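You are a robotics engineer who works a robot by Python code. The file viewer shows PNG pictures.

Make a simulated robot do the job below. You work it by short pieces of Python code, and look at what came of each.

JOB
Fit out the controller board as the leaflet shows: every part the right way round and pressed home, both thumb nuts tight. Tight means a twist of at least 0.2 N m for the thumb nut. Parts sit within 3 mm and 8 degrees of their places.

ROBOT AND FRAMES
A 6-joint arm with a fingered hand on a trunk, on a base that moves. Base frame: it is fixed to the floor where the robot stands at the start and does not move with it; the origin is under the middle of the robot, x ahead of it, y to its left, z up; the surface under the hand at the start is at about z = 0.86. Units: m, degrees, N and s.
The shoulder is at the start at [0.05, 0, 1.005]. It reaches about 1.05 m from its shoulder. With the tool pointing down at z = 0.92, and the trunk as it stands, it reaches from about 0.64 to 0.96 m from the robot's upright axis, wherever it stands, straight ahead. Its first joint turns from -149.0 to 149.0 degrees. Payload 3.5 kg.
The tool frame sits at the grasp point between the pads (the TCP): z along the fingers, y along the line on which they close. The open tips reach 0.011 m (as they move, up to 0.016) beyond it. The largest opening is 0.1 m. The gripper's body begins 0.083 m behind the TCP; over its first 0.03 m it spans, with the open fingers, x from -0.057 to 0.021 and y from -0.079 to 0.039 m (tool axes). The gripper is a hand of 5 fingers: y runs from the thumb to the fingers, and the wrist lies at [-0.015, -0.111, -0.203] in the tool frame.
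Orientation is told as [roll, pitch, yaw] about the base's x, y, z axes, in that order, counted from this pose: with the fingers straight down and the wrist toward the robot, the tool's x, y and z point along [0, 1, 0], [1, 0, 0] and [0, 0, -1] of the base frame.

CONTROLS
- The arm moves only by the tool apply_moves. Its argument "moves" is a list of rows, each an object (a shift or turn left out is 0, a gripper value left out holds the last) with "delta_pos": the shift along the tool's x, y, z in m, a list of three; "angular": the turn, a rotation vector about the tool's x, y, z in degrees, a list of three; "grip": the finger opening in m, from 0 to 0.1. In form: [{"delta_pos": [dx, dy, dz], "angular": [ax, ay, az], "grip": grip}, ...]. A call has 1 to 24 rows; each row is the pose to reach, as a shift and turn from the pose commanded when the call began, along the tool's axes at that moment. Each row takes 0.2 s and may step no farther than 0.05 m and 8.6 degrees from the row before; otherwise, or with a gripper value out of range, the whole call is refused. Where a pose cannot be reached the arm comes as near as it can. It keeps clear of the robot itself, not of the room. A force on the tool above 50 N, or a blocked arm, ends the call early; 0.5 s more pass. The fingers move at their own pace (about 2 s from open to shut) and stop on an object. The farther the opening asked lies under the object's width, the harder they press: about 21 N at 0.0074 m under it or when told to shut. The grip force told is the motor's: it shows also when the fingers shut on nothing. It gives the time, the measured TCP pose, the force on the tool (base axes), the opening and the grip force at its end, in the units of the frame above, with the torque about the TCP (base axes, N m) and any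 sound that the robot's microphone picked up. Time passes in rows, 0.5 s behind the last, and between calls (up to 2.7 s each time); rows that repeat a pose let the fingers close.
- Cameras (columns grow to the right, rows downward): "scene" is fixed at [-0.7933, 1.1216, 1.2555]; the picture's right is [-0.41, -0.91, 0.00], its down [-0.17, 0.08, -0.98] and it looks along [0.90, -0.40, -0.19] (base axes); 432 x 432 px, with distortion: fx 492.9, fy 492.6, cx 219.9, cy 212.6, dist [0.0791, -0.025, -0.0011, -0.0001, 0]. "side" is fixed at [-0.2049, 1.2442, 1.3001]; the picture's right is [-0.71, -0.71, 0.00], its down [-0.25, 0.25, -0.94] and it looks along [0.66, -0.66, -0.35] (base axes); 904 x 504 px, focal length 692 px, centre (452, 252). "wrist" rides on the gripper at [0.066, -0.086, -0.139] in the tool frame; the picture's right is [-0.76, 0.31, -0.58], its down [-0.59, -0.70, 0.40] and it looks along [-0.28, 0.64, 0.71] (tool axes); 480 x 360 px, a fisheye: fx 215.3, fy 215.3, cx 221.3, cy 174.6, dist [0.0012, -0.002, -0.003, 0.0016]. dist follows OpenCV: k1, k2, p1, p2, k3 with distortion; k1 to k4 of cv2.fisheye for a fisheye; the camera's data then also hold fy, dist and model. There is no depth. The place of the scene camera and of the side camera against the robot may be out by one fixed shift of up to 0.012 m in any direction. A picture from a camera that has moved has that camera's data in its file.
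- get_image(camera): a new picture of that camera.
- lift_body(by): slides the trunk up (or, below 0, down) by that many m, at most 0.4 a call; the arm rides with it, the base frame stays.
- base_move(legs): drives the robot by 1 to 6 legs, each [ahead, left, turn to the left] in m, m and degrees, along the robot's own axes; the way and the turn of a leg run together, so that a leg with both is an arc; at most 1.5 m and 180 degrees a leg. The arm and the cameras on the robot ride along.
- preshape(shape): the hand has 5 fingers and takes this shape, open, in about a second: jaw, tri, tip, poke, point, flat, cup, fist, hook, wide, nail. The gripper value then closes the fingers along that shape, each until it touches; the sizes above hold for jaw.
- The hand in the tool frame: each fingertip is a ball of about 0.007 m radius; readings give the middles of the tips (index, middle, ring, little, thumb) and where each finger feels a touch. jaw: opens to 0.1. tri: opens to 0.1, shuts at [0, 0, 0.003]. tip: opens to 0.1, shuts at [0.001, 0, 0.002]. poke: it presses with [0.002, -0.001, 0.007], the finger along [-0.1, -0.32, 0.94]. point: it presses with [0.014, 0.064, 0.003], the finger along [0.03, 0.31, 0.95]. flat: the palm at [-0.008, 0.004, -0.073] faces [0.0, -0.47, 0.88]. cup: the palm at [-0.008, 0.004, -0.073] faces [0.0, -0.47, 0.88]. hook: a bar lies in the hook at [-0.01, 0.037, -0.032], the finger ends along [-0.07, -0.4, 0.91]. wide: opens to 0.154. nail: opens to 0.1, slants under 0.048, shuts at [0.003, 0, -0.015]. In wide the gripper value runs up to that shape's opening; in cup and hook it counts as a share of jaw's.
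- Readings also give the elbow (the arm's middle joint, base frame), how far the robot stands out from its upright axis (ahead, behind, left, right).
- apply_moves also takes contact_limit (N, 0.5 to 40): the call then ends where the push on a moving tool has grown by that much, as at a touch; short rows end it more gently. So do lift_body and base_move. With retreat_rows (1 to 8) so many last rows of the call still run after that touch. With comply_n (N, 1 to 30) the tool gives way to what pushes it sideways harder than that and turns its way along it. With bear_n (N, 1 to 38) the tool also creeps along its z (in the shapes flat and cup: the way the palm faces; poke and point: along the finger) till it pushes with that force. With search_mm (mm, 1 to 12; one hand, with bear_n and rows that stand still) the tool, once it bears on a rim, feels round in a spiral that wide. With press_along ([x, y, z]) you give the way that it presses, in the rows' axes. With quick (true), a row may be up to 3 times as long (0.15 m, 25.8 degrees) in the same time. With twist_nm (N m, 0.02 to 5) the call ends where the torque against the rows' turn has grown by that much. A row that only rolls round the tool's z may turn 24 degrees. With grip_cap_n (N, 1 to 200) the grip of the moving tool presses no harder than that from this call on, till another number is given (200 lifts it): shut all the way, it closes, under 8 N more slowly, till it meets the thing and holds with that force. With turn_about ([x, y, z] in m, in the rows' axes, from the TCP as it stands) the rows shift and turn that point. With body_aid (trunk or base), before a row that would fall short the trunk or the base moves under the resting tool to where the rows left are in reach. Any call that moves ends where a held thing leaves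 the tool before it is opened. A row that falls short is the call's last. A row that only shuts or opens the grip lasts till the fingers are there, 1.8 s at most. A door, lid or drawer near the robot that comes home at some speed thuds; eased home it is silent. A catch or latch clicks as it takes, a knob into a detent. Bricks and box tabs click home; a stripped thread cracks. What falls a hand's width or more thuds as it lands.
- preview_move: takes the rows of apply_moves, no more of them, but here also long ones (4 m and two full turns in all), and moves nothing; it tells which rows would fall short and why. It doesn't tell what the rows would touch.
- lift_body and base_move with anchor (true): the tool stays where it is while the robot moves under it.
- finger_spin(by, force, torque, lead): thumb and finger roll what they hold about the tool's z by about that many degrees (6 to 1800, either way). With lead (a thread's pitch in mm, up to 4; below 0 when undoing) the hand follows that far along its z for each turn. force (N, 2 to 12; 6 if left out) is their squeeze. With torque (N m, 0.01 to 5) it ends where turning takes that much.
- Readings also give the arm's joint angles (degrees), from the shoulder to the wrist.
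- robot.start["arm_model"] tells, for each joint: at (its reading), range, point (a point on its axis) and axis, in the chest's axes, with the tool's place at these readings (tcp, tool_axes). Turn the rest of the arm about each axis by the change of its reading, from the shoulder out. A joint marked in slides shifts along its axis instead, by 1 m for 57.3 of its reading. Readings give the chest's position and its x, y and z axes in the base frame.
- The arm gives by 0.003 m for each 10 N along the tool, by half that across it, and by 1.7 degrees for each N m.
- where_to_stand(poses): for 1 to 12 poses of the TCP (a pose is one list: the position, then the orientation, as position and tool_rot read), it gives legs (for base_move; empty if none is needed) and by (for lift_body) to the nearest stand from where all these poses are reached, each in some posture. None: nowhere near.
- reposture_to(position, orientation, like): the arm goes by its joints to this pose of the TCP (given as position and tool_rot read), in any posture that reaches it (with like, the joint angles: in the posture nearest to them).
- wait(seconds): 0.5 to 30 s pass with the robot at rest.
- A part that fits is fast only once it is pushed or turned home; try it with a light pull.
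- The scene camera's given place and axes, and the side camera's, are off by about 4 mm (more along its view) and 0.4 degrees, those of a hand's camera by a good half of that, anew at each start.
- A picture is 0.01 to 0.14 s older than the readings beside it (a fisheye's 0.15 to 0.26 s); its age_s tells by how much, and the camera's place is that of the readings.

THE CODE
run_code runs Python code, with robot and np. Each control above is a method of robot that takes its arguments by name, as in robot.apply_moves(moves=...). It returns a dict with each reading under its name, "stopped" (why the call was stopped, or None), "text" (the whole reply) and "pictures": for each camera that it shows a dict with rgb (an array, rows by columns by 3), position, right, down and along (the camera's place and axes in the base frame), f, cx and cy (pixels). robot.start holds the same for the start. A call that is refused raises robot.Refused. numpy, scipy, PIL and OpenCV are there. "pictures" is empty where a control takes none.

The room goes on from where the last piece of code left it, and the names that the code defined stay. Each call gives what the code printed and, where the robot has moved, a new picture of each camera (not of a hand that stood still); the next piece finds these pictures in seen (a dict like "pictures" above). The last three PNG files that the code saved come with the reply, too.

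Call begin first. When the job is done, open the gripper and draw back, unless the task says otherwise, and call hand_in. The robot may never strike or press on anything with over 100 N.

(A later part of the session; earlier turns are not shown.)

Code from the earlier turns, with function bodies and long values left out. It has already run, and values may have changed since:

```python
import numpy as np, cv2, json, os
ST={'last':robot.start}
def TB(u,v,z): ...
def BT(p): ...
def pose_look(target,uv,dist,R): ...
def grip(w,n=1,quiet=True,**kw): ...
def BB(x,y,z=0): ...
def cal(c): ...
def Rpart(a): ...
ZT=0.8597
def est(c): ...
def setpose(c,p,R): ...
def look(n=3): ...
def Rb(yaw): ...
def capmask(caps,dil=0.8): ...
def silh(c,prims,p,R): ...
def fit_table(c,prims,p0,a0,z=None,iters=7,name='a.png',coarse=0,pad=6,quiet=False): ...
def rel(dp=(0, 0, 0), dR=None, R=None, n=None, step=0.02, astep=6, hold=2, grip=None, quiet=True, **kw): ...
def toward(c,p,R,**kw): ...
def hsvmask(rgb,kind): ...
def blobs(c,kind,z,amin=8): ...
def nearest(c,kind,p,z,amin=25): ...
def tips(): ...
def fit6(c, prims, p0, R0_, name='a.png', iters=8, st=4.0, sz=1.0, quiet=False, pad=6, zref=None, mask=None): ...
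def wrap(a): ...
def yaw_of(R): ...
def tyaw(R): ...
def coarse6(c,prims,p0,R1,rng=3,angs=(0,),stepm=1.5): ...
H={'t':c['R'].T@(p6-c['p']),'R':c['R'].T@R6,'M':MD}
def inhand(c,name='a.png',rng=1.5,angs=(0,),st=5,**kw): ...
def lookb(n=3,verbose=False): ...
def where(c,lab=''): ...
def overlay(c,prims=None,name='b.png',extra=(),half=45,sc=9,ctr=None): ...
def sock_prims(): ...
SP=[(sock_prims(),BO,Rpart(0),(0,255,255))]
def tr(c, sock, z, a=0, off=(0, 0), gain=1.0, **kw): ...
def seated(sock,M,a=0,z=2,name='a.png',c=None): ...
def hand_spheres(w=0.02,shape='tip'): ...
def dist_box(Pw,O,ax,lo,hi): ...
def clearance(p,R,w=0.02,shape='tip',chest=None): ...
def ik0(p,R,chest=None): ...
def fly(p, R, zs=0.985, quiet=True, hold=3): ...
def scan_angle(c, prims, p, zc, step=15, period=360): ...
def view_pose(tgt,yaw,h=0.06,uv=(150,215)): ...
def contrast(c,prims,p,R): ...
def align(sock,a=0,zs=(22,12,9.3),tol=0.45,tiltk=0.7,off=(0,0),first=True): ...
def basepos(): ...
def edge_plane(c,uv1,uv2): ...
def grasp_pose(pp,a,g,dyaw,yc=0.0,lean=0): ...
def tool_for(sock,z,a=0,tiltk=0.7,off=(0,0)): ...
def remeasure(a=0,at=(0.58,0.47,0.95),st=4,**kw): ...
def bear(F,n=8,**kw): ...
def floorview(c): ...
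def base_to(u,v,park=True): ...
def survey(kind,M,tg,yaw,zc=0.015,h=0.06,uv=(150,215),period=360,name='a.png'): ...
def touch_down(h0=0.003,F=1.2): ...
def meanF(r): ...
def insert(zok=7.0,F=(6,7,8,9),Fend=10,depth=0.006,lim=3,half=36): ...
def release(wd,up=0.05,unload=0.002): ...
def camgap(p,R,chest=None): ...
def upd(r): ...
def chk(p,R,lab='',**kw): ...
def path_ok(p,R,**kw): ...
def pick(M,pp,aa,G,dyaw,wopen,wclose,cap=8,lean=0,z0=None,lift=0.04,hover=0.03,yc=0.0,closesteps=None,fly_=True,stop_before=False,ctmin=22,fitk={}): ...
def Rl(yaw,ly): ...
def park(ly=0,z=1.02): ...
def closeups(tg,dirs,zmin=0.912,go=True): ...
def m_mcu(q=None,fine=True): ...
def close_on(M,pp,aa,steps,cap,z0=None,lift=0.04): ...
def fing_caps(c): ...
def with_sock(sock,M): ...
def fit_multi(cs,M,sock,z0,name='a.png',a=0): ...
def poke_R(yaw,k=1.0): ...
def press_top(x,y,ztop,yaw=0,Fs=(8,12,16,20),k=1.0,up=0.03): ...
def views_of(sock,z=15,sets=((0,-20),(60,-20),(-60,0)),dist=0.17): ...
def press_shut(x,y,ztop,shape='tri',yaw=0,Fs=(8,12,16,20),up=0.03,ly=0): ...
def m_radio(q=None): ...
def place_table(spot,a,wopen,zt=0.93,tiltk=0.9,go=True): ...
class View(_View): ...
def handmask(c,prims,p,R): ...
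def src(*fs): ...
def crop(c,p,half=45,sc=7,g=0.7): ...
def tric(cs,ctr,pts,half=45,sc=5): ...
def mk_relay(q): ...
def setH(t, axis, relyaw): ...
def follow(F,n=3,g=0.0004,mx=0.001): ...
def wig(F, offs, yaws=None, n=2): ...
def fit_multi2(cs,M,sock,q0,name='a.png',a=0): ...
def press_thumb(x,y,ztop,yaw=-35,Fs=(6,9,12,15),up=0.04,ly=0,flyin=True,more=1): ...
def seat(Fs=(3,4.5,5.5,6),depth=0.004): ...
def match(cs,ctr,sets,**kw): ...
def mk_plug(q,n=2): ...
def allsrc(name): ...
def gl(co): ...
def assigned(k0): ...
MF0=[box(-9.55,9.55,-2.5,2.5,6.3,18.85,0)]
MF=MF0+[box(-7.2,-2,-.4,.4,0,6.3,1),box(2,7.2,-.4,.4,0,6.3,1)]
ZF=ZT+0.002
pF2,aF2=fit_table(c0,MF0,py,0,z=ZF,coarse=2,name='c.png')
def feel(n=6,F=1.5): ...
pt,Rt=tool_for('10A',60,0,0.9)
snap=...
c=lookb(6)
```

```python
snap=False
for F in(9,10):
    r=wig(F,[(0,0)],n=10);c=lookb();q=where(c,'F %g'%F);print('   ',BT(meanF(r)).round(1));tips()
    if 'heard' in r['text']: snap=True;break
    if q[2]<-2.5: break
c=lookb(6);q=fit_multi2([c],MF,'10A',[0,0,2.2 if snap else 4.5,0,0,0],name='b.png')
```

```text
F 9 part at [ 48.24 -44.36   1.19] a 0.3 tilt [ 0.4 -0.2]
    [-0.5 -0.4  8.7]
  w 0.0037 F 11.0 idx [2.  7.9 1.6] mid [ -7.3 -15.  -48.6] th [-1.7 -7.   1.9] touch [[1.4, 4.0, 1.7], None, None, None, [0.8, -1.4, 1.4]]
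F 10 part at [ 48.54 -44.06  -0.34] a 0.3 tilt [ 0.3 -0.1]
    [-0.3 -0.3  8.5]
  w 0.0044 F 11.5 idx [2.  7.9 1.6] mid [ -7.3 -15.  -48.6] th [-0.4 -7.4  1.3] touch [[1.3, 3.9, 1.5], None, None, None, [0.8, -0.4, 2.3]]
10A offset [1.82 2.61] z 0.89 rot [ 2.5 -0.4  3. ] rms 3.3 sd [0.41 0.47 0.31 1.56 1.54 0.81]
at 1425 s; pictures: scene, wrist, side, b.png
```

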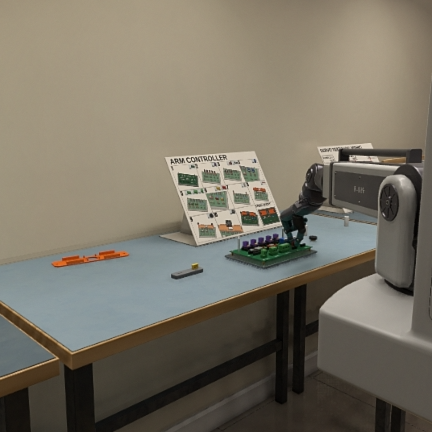

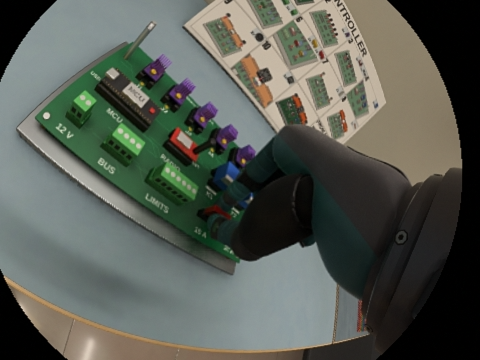

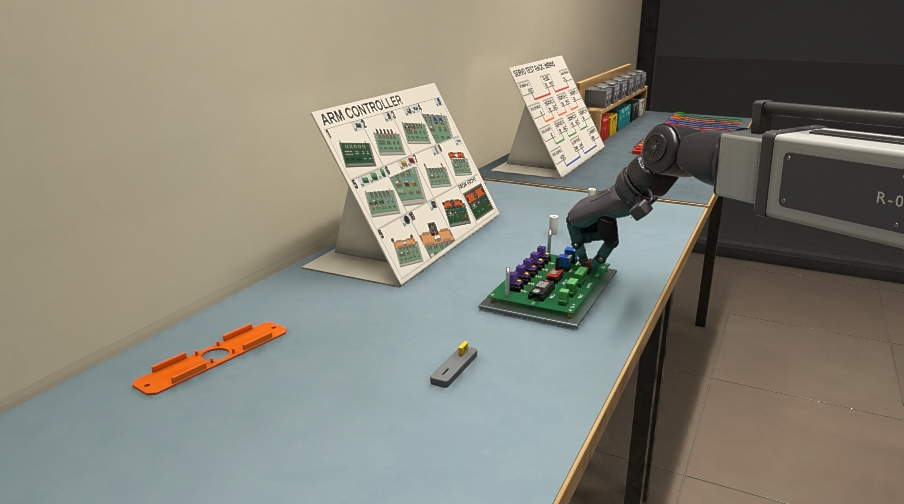

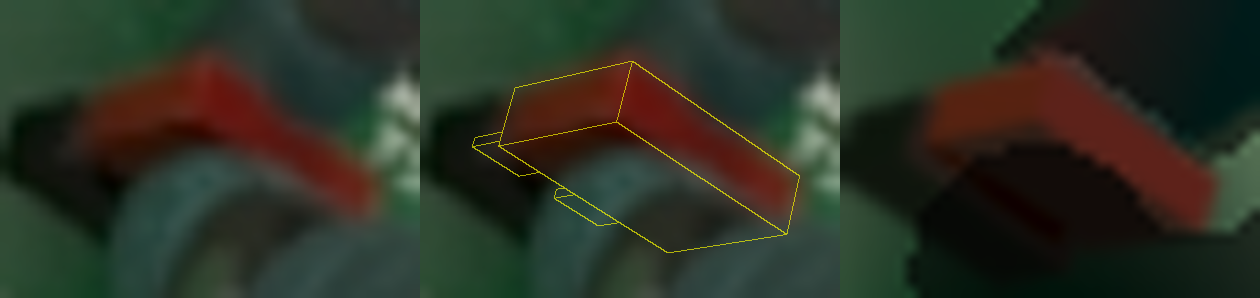

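```python
grip(0.0,1,grip_cap_n=8);release(0.016,up=0.06,unload=0.003)
def views3(x,y,sets,z=15,dist=0.17,zmin=0.952):
    cs=[]
    for yw,ly in sets:
        R=Rl(yw,ly);p=pose_look(BB(x,y,z),(130,200),dist,R);p[2]=max(p[2],zmin)
        if ik0(p,R)[1]>3 and camgap(p,R)[0]>0.08: fly(p,R,zs=max(0.97,zmin+0.015));cs.append(lookb(4))
        else: print('skip',yw,ly)
    return cs
cs=views3(48,-44,((45,-15),(0,0),(-60,0)));q=fit_multi2(cs,MF,'10A',[0,0,4,0,0,0])
R=Rl(-90,0);chk(BB(48,-44,35),R,shape='tip',w=0)
```

```text
w 0.0174 F 0.0 idx [ 0.5 15.2  2.5] mid [ -7.5 -11.6 -32.9] th [ -0.6 -15.4   1.8] touch None
10A offset [-0.04  0.88] z 3.04 rot [ 3.3 -1.7  0.6] rms 5.1 sd [0.12 0.15 0.1  0.46 0.37 0.23]
 tcp [0.461 0.23  0.915] yaw -90 q [ 22.  89.   0.   6. -35. -76.  72.] margin 39 {'leaf': 0.235, 'wall': 0.4, 'stud': 0.0785} camgap 0.11
at 1445 s; pictures: scene, wrist, side, a.png
```

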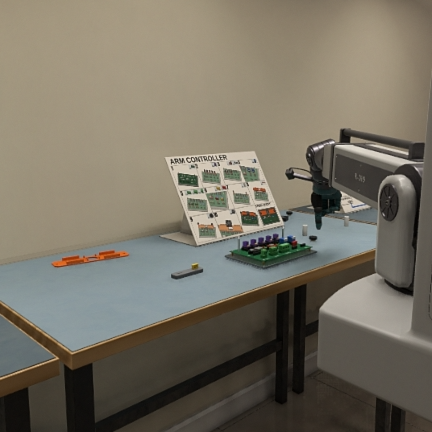

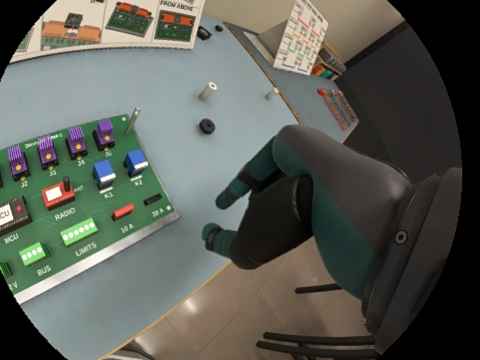

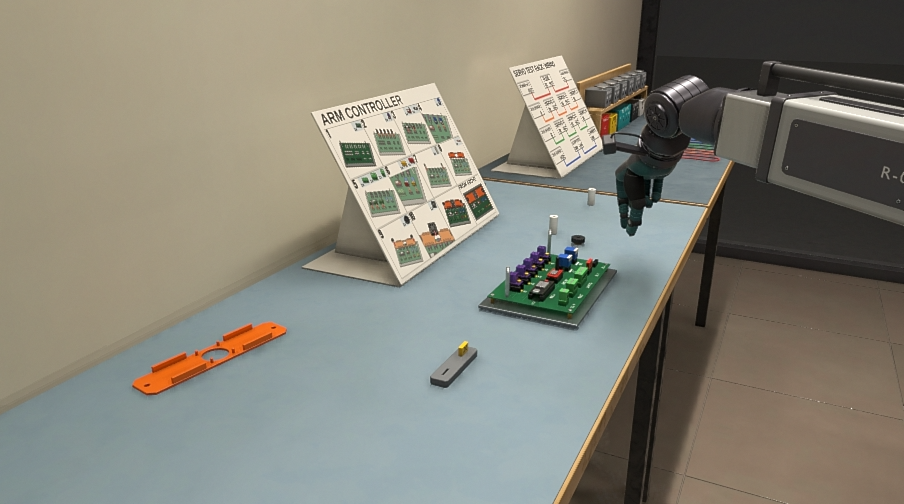

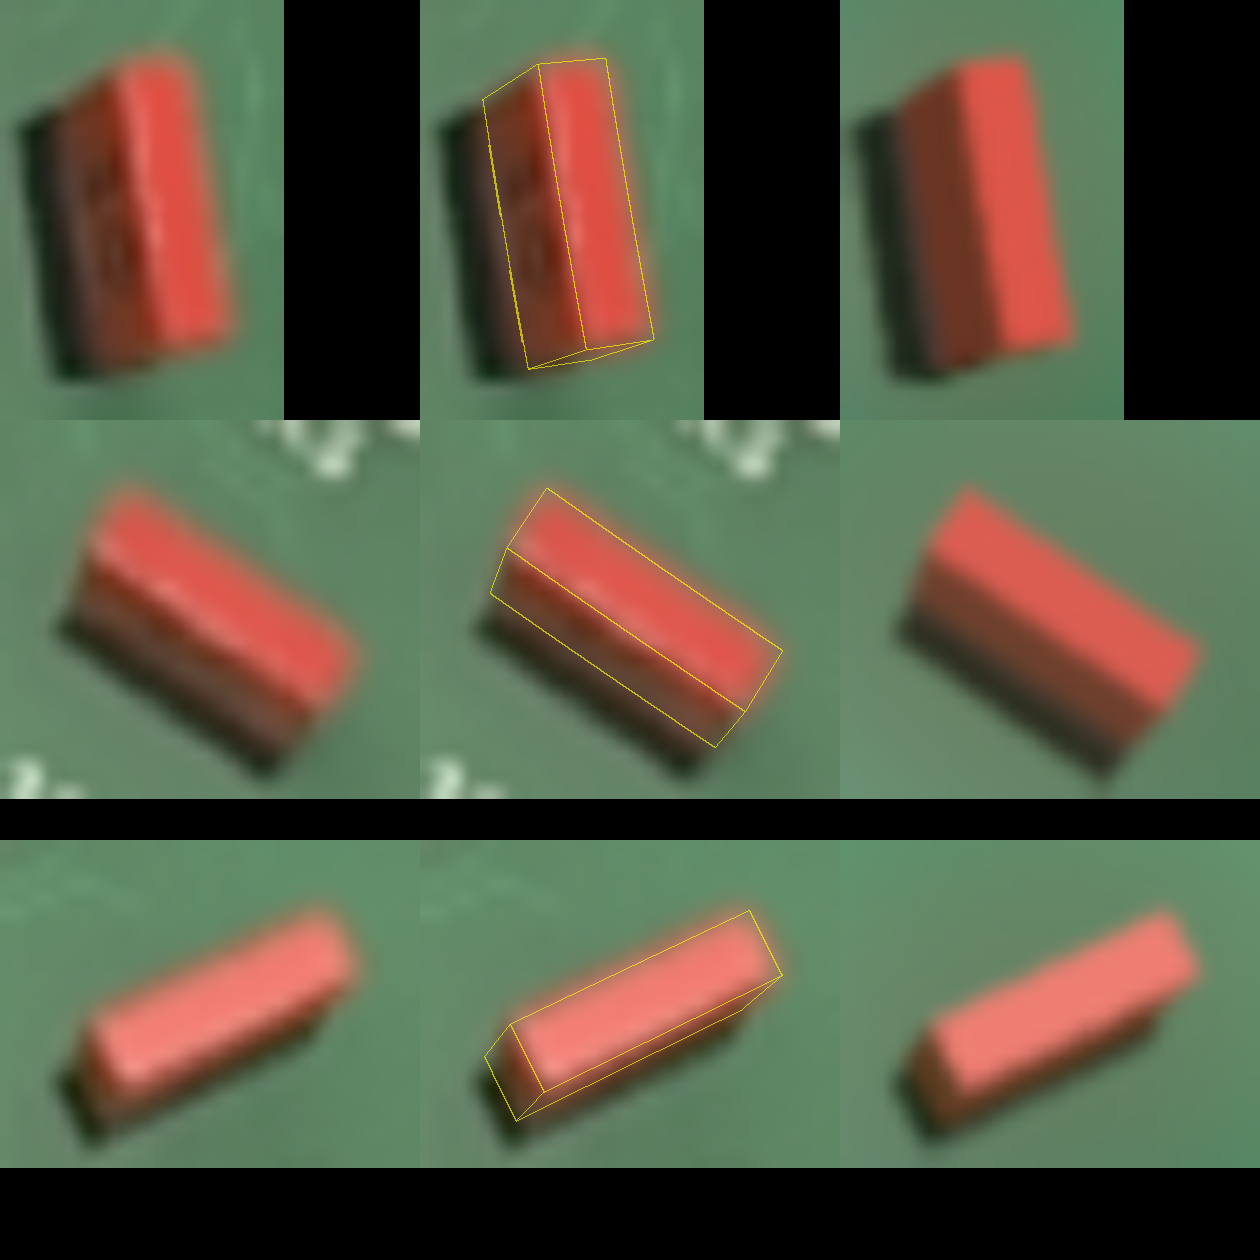

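```python
snap=press_thumb(47.3,-44.0,21.9,yaw=-90,Fs=(6,9,11,13,15),more=1);print(snap)
cs=views3(48,-44,((-60,0),(0,0),(45,-15)));q=fit_multi2(cs,MF,'10A',[0,0,2.2,0,0,0])
```

```text
w 0.0001 F 8.0 idx [1.6 4.7 0.5] mid [ -8.  -10.6 -37.9] th [ 0.  -5.9  4.2] touch None
time_s=1460.7 position=[0.3632, 0.3592, 0.9143] tool_rot=[0.2, 0.1, -71.4] wrist_force=[1.1, 0.0, 1.2] ft_torque=[-0.01, 0.0, 0.03] width=0.0001 grasp_force=7.9 joint angles=[22.3, 89.3, 0.0, 5.8, -34.6, -75.4, 71.4] STOPPED:stopped in row 4: the force on the tool changed by as much as was asked; the commanded pose now lies on the row's line, as far along as the tool got | joints allow a turn about the tool's z of: [70.0, -190.0] | stopped in row 4: the force on the tool changed by as much as was asked; the commanded pose now lies on the row's line, as far along as the tool got
touch at [ 46.9 -44.7  22. ]
   HEARD at 1463.6 ['heard: snap']
6 [ 46.9 -44.   21.5] [0.5 0.8 5.4]
9 [ 46.9 -44.   20.4] [0.8 1.2 8.1]
  w 0.0001 F 8.2 idx [1.6 4.7 0.5] mid [ -7.3 -14.1 -41.8] th [ 1.4 -6.5  3.5] touch [None, None, None, None, [3.1, -4.9, 8.3]]
True
10A offset [-0.2   1.64] z 1.26 rot [ 4.  -1.3  0.8] rms 4.9 sd [0.14 0.14 0.11 0.44 0.45 0.24]
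at 1481 s; pictures: scene, wrist, side, a.png
```

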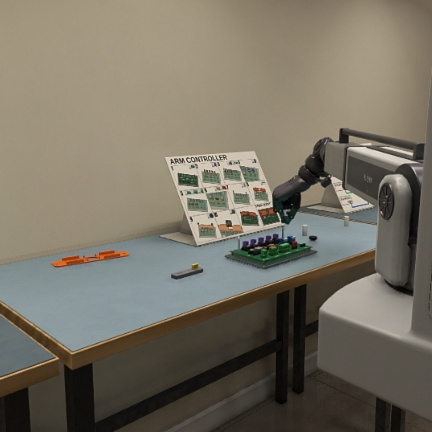

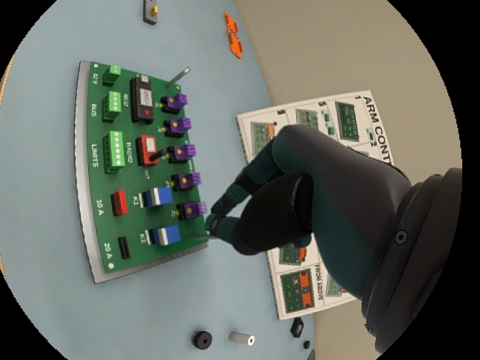

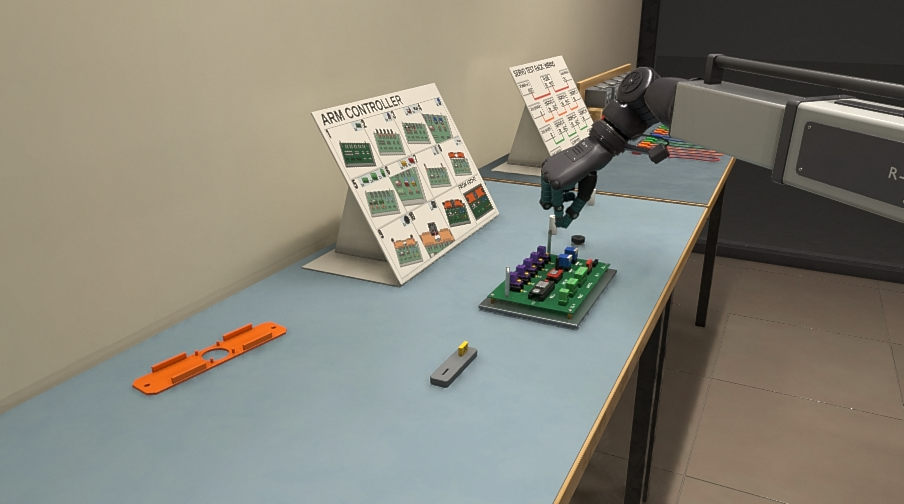

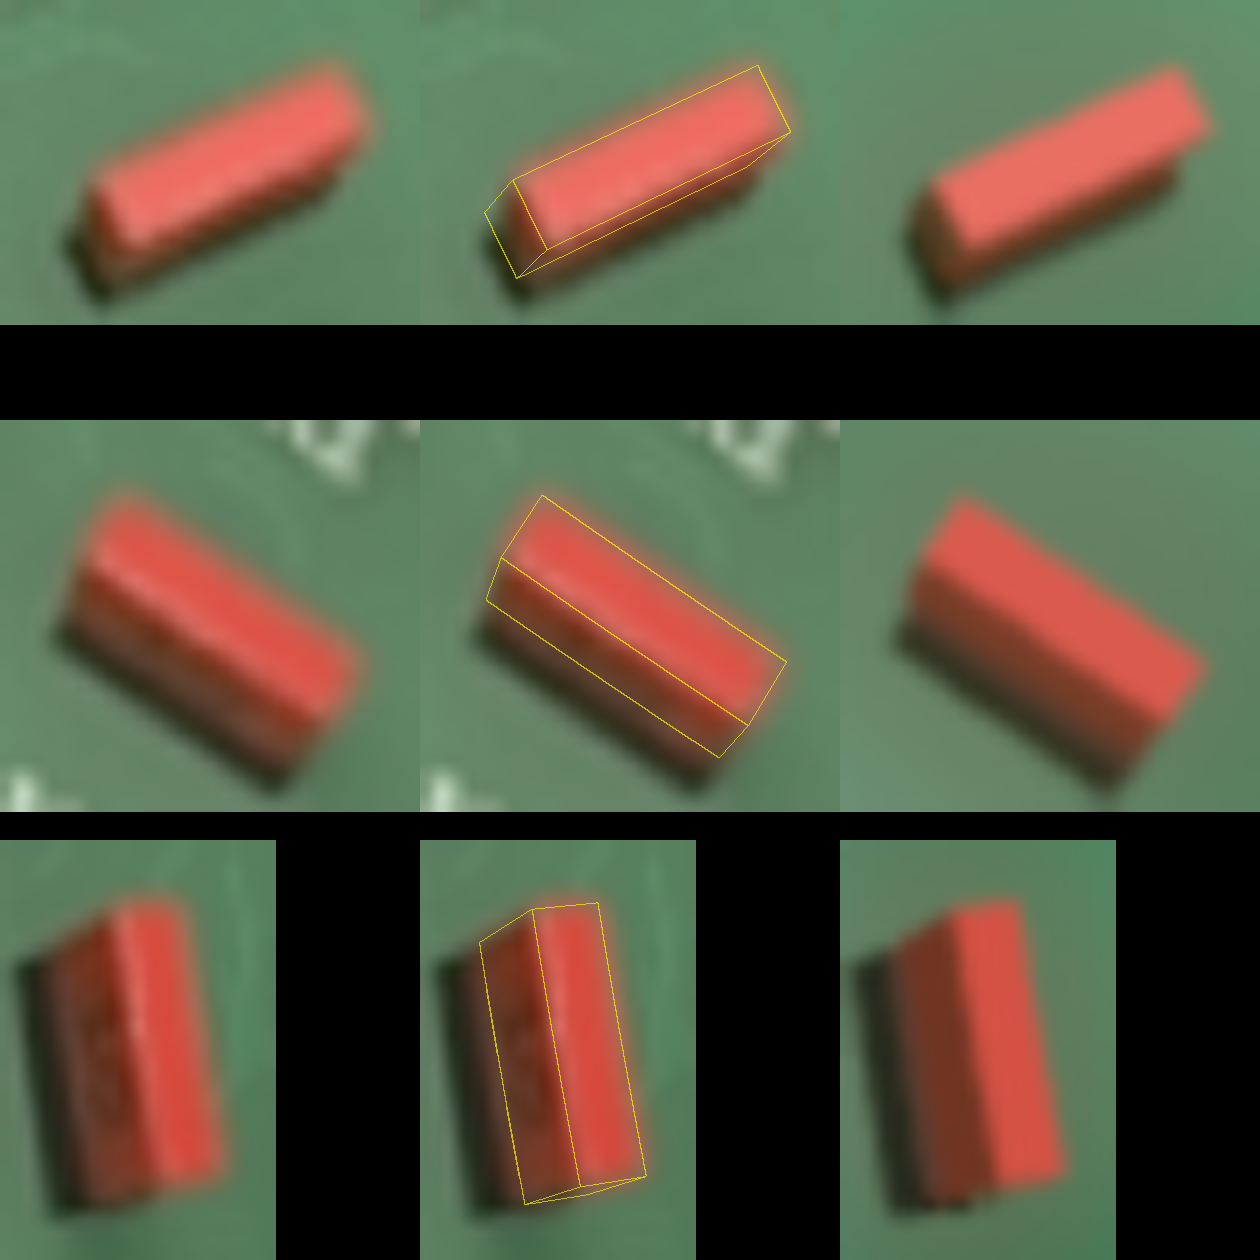

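```python
grip(0.016,1,grip_cap_n=8)
fly(TB(0.56,0.50,0.99),Rl(0,-10),zs=0.99)
pp,aa=pick(MF0,pF2,aF2,(0,0,16.6),0,0.016,0.0,cap=8,lean=(0,-10),z0=ZF,stop_before=True);tips()
c=look();print((c['p'][2]-ZT)*1000)
```

```text
hover 0 [0.5359 0.5374 0.8617] 0.8 contrast 76
 hover 1 [0.5349 0.5364 0.8617] 1.3 contrast 60
 hover 2 [0.5355 0.5367 0.8617] 0.3 contrast 51
  err [ 1.1  0.5 -0.1] -1.0
 hover 3 [0.5357 0.5371 0.8617] 0.3 contrast 57
  err [-0.8  0.3  1.1] -0.0
  w 0.0151 F 0.0 idx [ 0.6 15.   3.6] mid [ -9.4 -11.9 -31.9] th [  0.1 -16.9   2.9] touch None
20.438645135259726
at 1494 s; pictures: scene, wrist, side, a.png
```

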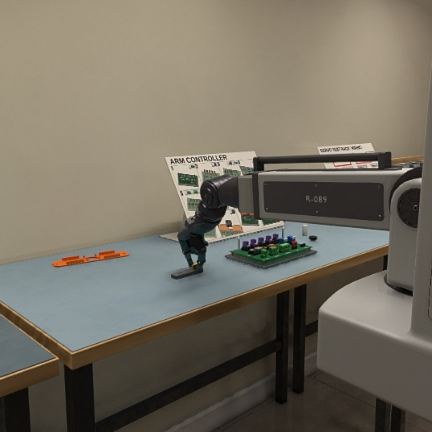

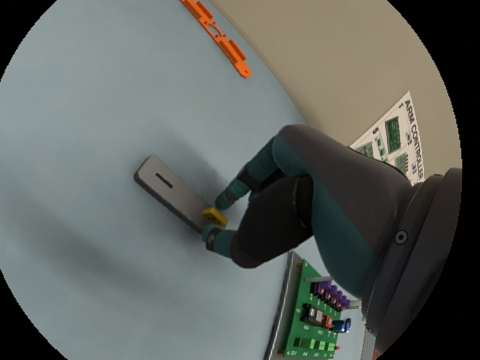

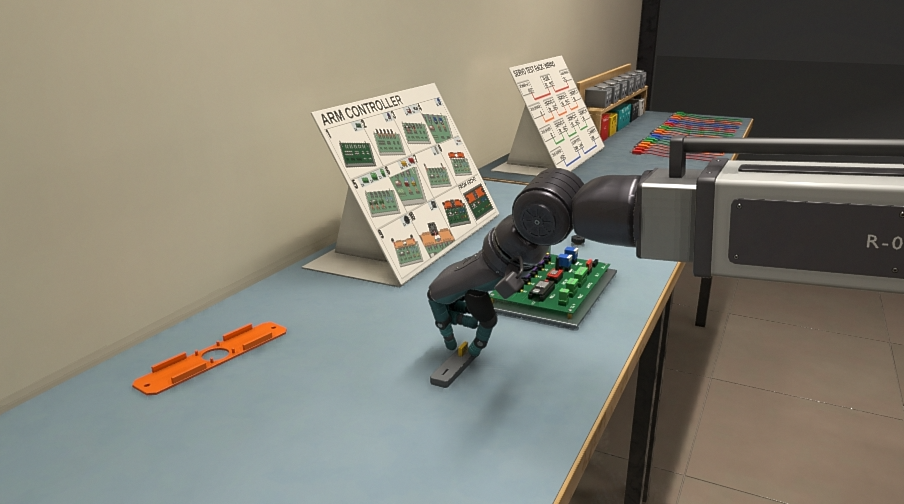

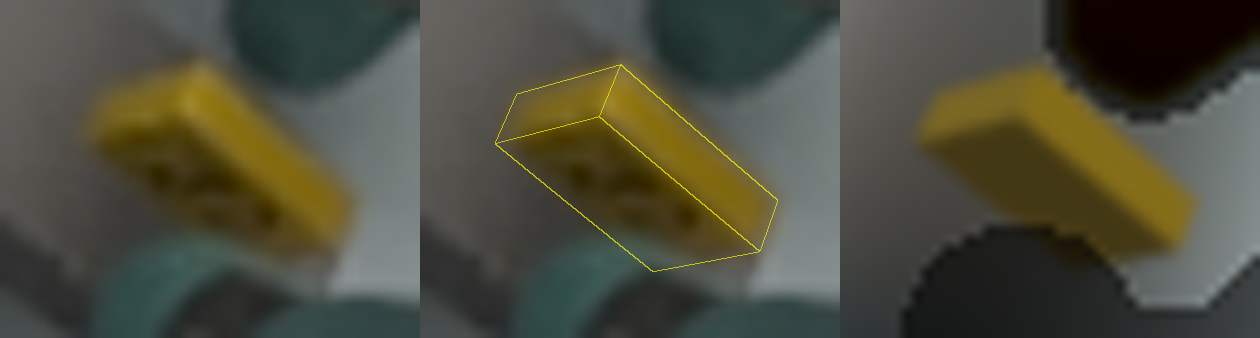

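```python
rel([0,0,0.0009],hold=3);c=look();print((c['p'][2]-ZT)*1000)
c=close_on(MF0,pp,aa,[0.007,0.0],8,z0=ZF,lift=0)
for k in range(4):
    r=rel([0,0,0.002],step=0.001,hold=3,contact_limit=6);print(BT(meanF(r)).round(1),end=' ')
H['M']=MF
rel([0,0,0.012],step=0.004,hold=0);rel([0,0,0.03],step=0.012,hold=1);fly(TB(0.58,0.70,0.95),Rl(0,-10),zs=0.94)
def avg_inhand(n=4,st=12):
    L_=[]
    for k in range(n):
        upd(robot.wait(seconds=1));tips();c=look(6);p6,R6=inhand(c,rng=1.0,st=st,name='a.png' if k==n-1 else None)
        L_.append(np.r_[H['t']*1000,np.degrees(H['R'][:2,2]),wrap(tyaw(c['R'])-yaw_of(R6))])
    m=np.mean(L_[1:],0);print('mean',m.round(1));setH(m[:3],m[3:5],m[5]);return m
m=avg_inhand()
```

```text
22.66785912613456
  w 0.0127 F 0.0 idx [ 1.1 15.3  3.2] mid [ -9.4 -11.9 -31.9] th [ 0.8 -9.8  2.7] touch [None, None, None, None, [4.4, -11.7, 12.2]]
fit6 in tool [ 4.   0.7 20.8] axis in tool deg [-12.9   9.2] a 2.3 rel yaw -2.0 rms 3.4 sd [0.12 0.11 0.09 0.87 0.83 0.75]
[ 0.   0.1 -0.2] [ 0.1  0.1 -0.1] [-0.1 -0.2  0. ] [ 0.4 -0.  -0.1]   w 0.0097 F 0.1 idx [-0.7 16.2  2.6] mid [ -9.8 -10.7 -32.7] th [ 1.4 -6.7  3.4] touch None
fit6 in tool [-4.   8.1 22.1] axis in tool deg [-12.9 -13.7] a 29.7 rel yaw -29.5 rms 2.5 sd [0.21 0.16 0.07 2.56 2.63 0.89]
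  w 0.0018 F 1.2 idx [2.4 8.2 2.1] mid [ -8.7 -10.8 -32.5] th [ 0.9 -7.7  2.8] touch None
fit6 in tool [-5.4  5.5 22.4] axis in tool deg [-15.5 -11.5] a 30.3 rel yaw -30.2 rms 1.3 sd [0.26 0.16 0.04 1.12 1.64 1.42]
  w 0.0009 F 8.3 idx [3.4 4.  1.4] mid [ -8.9 -13.2 -36.2] th [ 0.9 -6.1  2.2] touch None
fit6 in tool [-5.7  4.7 22.4] axis in tool deg [-14.8  -9.6] a 42.6 rel yaw -42.5 rms 1.0 sd [0.27 0.17 0.03 0.62 0.51 1.59]
  w 0.0007 F 8.7 idx [2.8 5.1 0.9] mid [ -9.3 -13.8 -42.7] th [ 0.9 -6.1  2.2] touch None
fit6 in tool [-6.6  5.4 22.6] axis in tool deg [-11.5 -15.3] a 49.4 rel yaw -49.3 rms 1.2 sd [0.16 0.2  0.03 1.08 1.03 0.91]
mean [ -5.9   5.2  22.5 -13.9 -12.1 -40.6]
at 1516 s; pictures: scene, wrist, side, b.png, a.png
```

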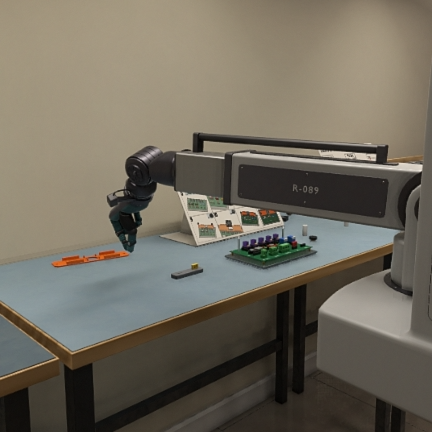

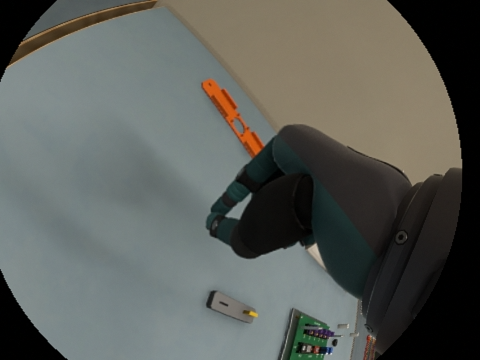

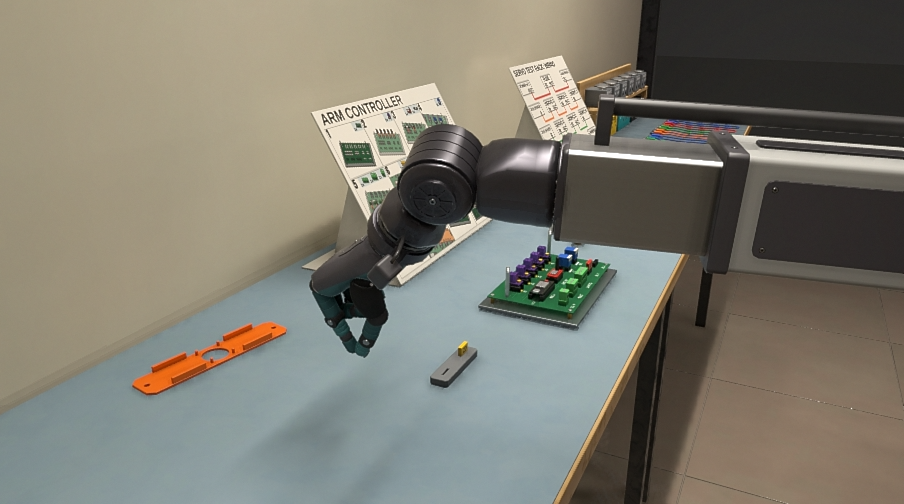

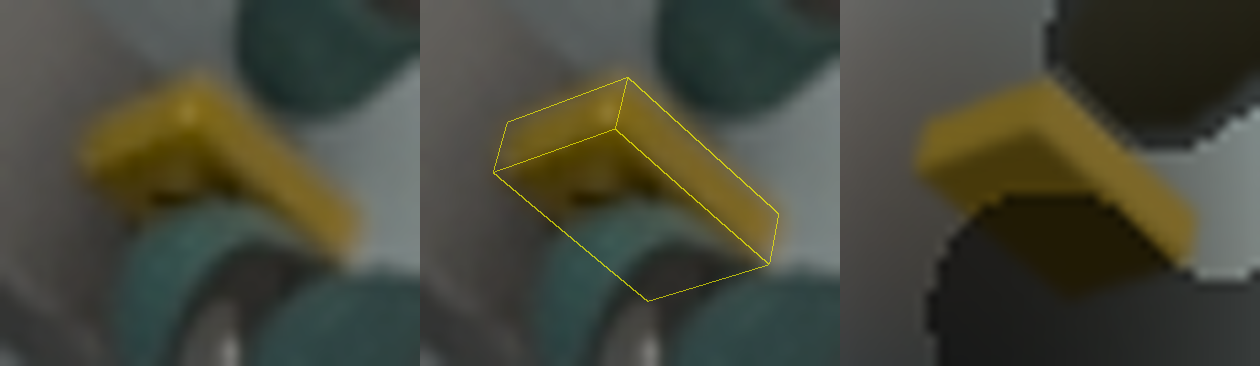

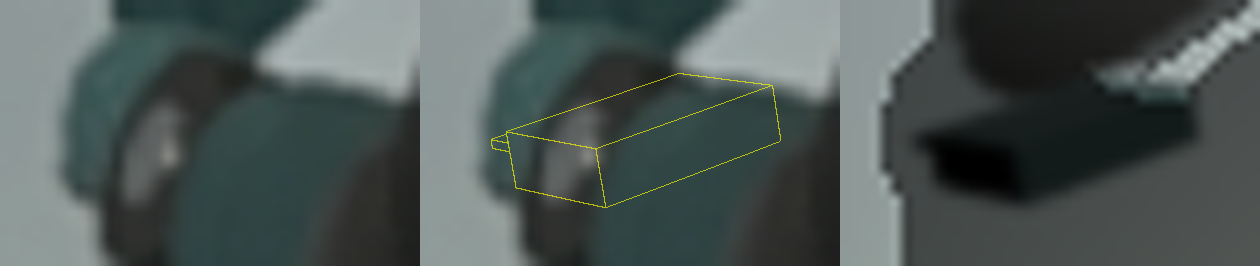

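```python
def wait_grip(F=6,n=10):
    for k in range(n):
        r=upd(robot.wait(seconds=0.8))
        t=r.get('touch');both=t is not None and t[0] is not None and t[4] is not None
        if r['grasp_force']>F and both: tips();return True
    tips();return False
print([k for k in ST['last'].keys()])
grip(0.016,2,grip_cap_n=7)
pp,aa=pick(MF0,pF2,aF2,(0,0,16.8),0,0.016,0.0,cap=7,lean=(0,-10),z0=ZF,stop_before=True);tips()
c=look();print((c['p'][2]-ZT)*1000)
```

```text
['stopped', 'text', 'time_s', 'position', 'tool_rot', 'wrist_force', 'mean force', 'ft_torque', 'width', 'grasp_force', 'shape', 'fingertips', 'joint angles', 'elbow', 'trunk travel left (down, up)', 'robot x, y, heading', 'stands out', 'chest position', 'chest axes', 'pictures']
 hover 0 [0.5359 0.5373 0.8617] 0.3 contrast 76
 hover 1 [0.536  0.5377 0.8617] 0.5 contrast 60
 hover 2 [0.5358 0.5374 0.8617] 1.0 contrast 54
  err [-0.3  0.   1.1] 0.9
 hover 3 [0.5362 0.5372 0.8617] 0.6 contrast 54
  err [ 0.9  0.4 -0.7] -0.4
  w 0.0218 F 0.1 idx [ 0.8 15.1  3.3] mid [ -8.7 -11.5 -32.2] th [  0.6 -16.5   3.4] touch None
22.42467641636081
at 1526 s; pictures: scene, wrist, side, a.png
```

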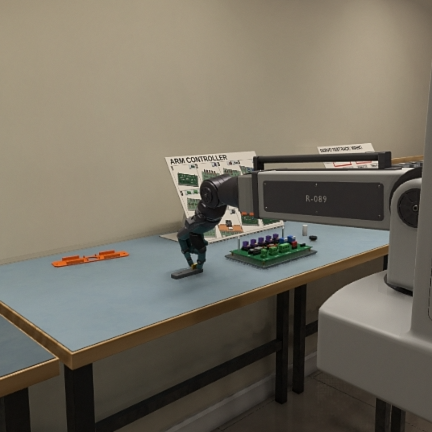

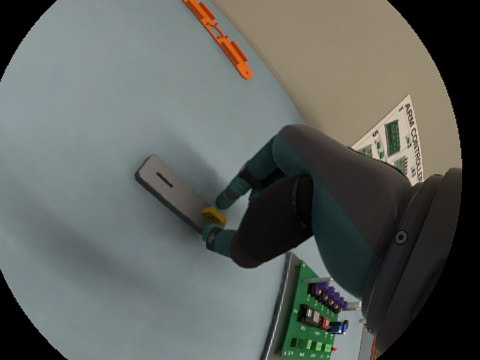

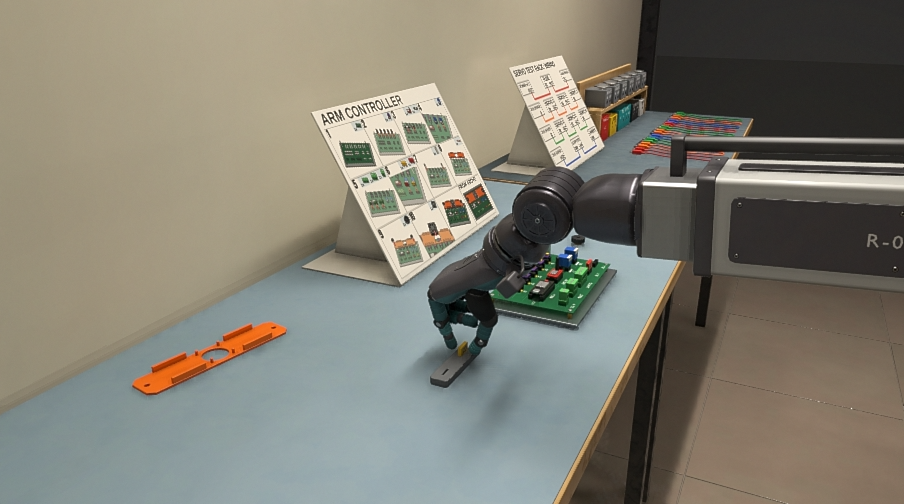

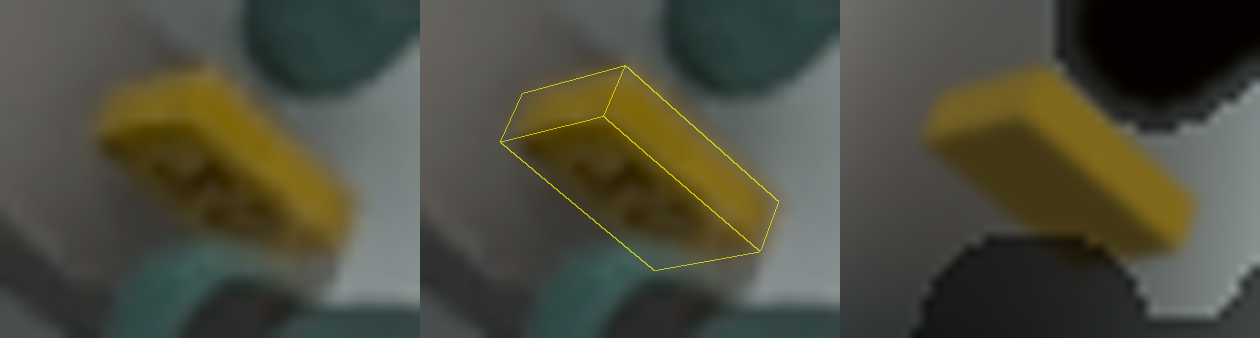

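```python
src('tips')
for k in range(3):
    c=look();h=(c['p'][2]-ZT)*1000;print(h)
    if h<21.0: break
    rel([0,0,(20.6-h)/1000],hold=4)
grip(0.007,2,grip_cap_n=7);tips();grip(0.0,2)
for k in range(8):
    r=upd(robot.wait(seconds=0.8));tips()
    if r['grasp_force']>6: break
c=look();p6,R6=fit6(c,MF0,pp,Rpart(aa),sz=0.1,name='b.png',zref=ZF);H.update(t=c['R'].T@(p6-c['p']),R=c['R'].T@R6,M=MF)
```

```text
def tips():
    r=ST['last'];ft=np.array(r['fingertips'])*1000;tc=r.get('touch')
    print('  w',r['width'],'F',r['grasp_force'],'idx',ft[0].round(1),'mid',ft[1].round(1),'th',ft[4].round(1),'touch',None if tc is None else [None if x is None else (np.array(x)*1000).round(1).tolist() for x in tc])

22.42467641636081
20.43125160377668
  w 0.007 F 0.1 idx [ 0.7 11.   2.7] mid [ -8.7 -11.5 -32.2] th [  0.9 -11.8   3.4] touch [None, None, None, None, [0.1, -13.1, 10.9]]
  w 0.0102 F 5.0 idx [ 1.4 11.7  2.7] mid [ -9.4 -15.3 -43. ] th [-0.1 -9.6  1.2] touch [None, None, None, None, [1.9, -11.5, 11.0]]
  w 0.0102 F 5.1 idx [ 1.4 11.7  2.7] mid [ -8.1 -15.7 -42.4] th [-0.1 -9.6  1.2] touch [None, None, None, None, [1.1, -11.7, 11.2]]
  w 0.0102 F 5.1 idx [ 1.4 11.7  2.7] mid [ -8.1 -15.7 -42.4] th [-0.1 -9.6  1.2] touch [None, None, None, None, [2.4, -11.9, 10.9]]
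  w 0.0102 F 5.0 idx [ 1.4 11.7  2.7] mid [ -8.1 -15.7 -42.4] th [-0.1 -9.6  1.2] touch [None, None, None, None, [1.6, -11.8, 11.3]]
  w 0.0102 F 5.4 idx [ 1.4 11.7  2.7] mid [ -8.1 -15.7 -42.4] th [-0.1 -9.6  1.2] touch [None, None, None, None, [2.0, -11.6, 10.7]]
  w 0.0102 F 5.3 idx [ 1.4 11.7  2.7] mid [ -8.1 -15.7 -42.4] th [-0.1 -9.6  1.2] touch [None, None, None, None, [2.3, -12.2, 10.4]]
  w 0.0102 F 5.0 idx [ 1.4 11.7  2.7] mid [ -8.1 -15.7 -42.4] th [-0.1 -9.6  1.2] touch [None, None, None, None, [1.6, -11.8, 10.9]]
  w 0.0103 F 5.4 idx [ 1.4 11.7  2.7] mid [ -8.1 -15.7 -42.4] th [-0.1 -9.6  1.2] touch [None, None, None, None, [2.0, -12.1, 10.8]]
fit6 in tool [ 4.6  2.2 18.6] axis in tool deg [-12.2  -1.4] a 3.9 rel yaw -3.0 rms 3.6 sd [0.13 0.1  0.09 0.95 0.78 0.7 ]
at 1536 s; pictures: scene, wrist, side, b.png
```

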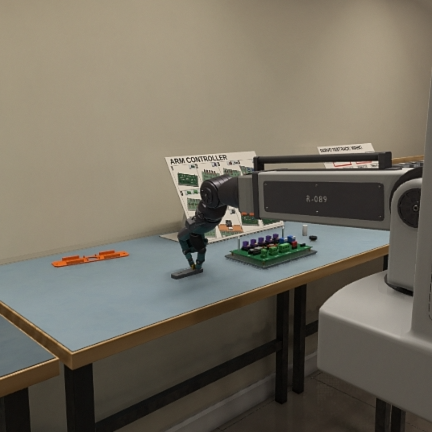

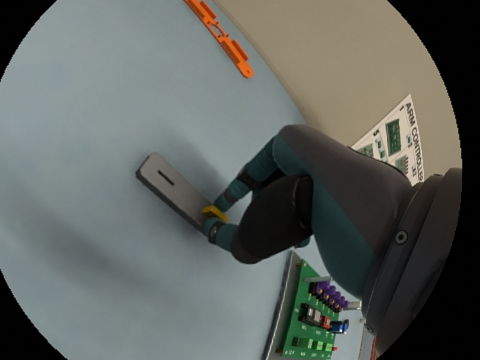

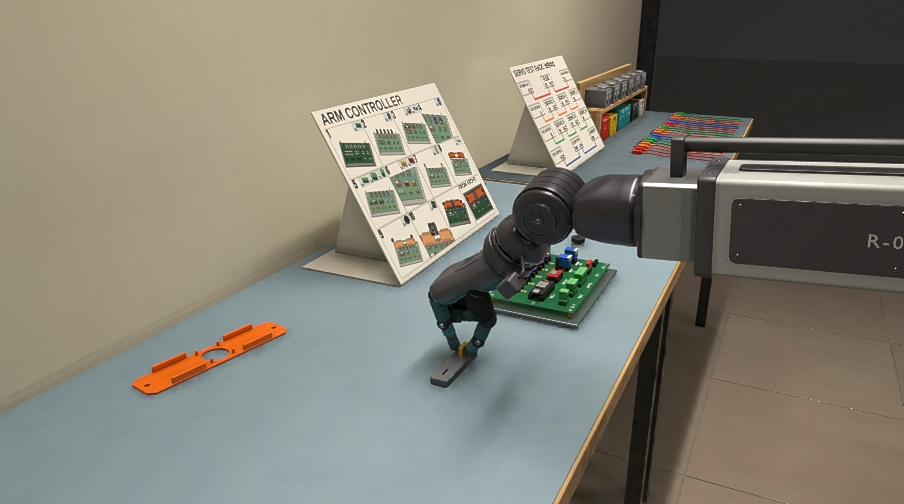

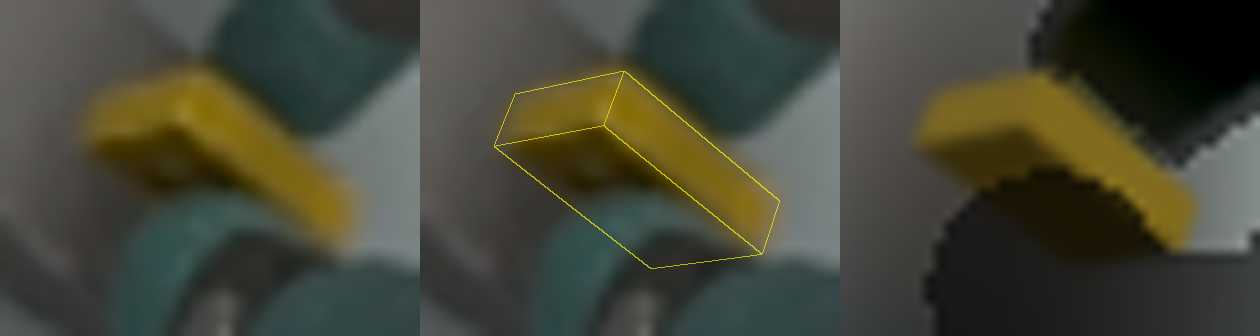

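```python
def both():
    t=ST['last'].get('touch');return t is not None and t[0] is not None and t[4] is not None and t[4][2]<0.007
for k in range(3):
    rel([0,0,0.0006],hold=4);c=look(1);print((c['p'][2]-ZT)*1000)
    for j in range(3):
        r=upd(robot.wait(seconds=0.8));tips()
        if both() and r['grasp_force']>6: break
    if both() or c['p'][2]-ZT>0.0213: break
c=look();p6,R6=fit6(c,MF0,pp,Rpart(aa),sz=0.1,name='b.png',zref=ZF);H.update(t=c['R'].T@(p6-c['p']),R=c['R'].T@R6,M=MF)
```

```text
21.537119887123257
  w 0.0103 F 4.7 idx [ 1.4 11.7  2.7] mid [ -8.1 -15.7 -42.4] th [-1.  -9.3  1. ] touch [None, None, None, None, [2.7, -10.8, 10.5]]
  w 0.0103 F 5.1 idx [ 1.4 11.7  2.7] mid [ -8.1 -15.7 -42.4] th [-1.  -9.3  1. ] touch [None, None, None, None, [2.9, -10.5, 11.3]]
  w 0.0108 F 5.2 idx [ 1.4 11.7  2.7] mid [ -8.1 -15.7 -42.4] th [-1.  -9.3  1. ] touch [None, None, None, None, [2.6, -11.4, 10.6]]
fit6 in tool [ 4.5  2.3 19. ] axis in tool deg [-12.1   0.9] a 3.3 rel yaw -2.4 rms 3.6 sd [0.14 0.1  0.09 0.83 0.83 0.63]
at 1542 s; pictures: scene, wrist, side, b.png
```

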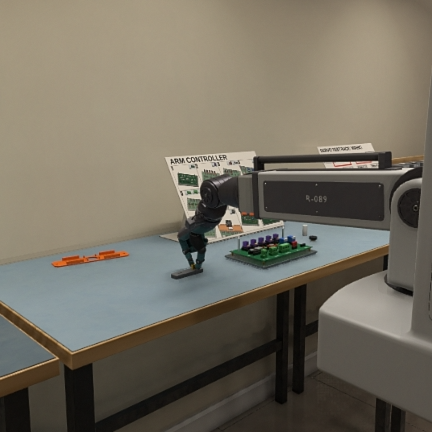

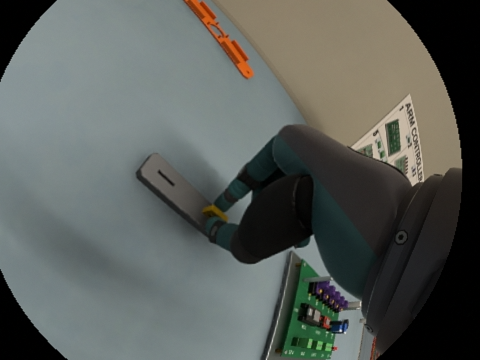

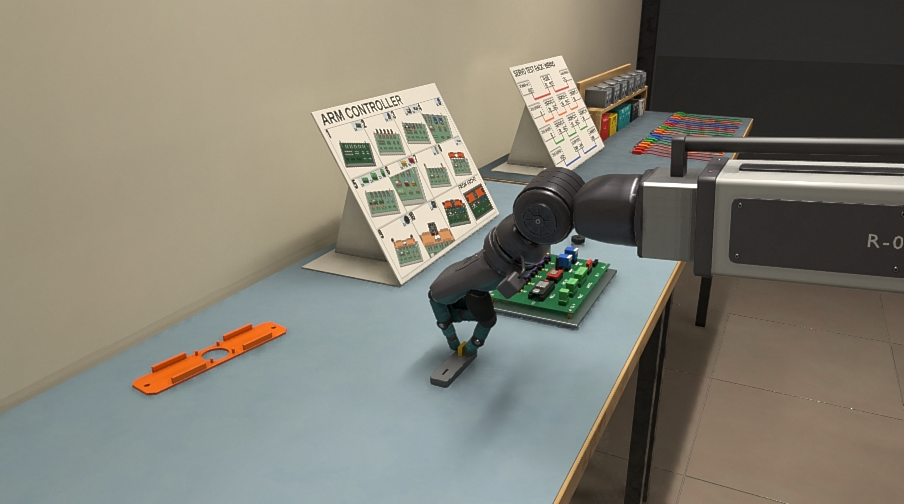

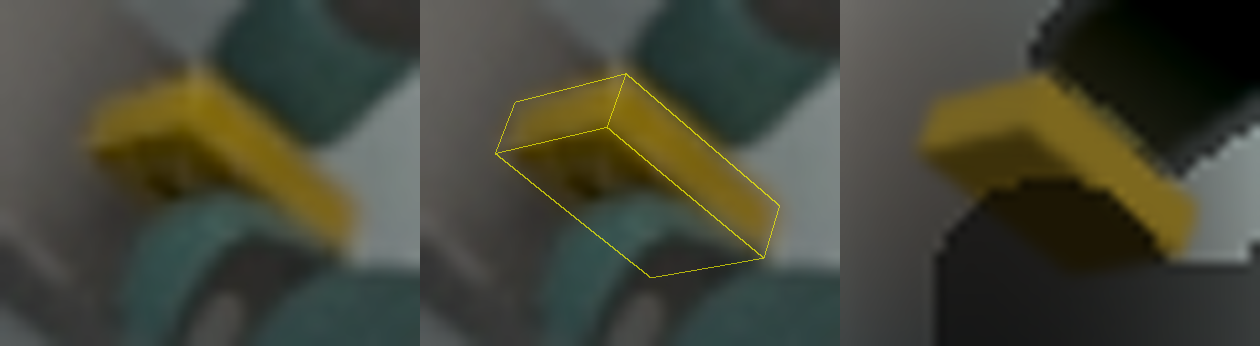

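```python
r=rel(TB(-0.002,0,-0.0005),step=0.001,hold=4);upd(robot.wait(seconds=1.0));tips();print(BT(meanF(ST['last'])).round(1))
c=look(1);print((c['p'][2]-ZT)*1000)
for k in range(4):
    if both(): break
    t=ST['last'].get('touch')
    if t is None or t[0] is None: r=rel(TB(-0.0008,0,0),hold=4)
    else: r=rel([0,0,0.0007],hold=4)
    upd(robot.wait(seconds=1.0));tips();c=look(1);print((c['p'][2]-ZT)*1000,BT(meanF(ST['last'])).round(1))
c=look();p6,R6=fit6(c,MF0,c['p']+c['R']@H['t'],Rpart(aa),sz=1,name='b.png',zref=ZF);H.update(t=c['R'].T@(p6-c['p']),R=c['R'].T@R6,M=MF)
```

```text
w 0.0109 F 4.6 idx [ 1.4 11.7  2.7] mid [ -8.1 -15.7 -42.4] th [-0.4 -8.4  1.9] touch [None, None, None, None, [3.4, -10.4, 10.9]]
[-2.2 -0.8  1.7]
21.373266636251167
  w 0.0112 F 5.3 idx [ 1.4 11.7  2.7] mid [ -8.1 -15.7 -42.4] th [-0.6 -6.3  1.1] touch [None, None, None, None, [2.4, -8.0, 10.2]]
22.039628675870727 [-1.5 -0.7  1.5]
  w 0.002 F 7.6 idx [ 0.9 11.5  3.3] mid [ -8.2 -15.7 -46.6] th [-0.1 -4.1  2.1] touch [[0.8, 5.7, 2.0], None, None, None, [1.0, -1.2, 4.7]]
22.8897142548975 [-0.5  0.6  2.7]
fit6 in tool [ 2.5  5.7 20.9] axis in tool deg [-10.8   0.8] a -2.3 rel yaw 3.2 rms 3.6 sd [0.5  0.23 0.56 1.15 1.37 1.19]
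at 1551 s; pictures: scene, wrist, side, b.png
```

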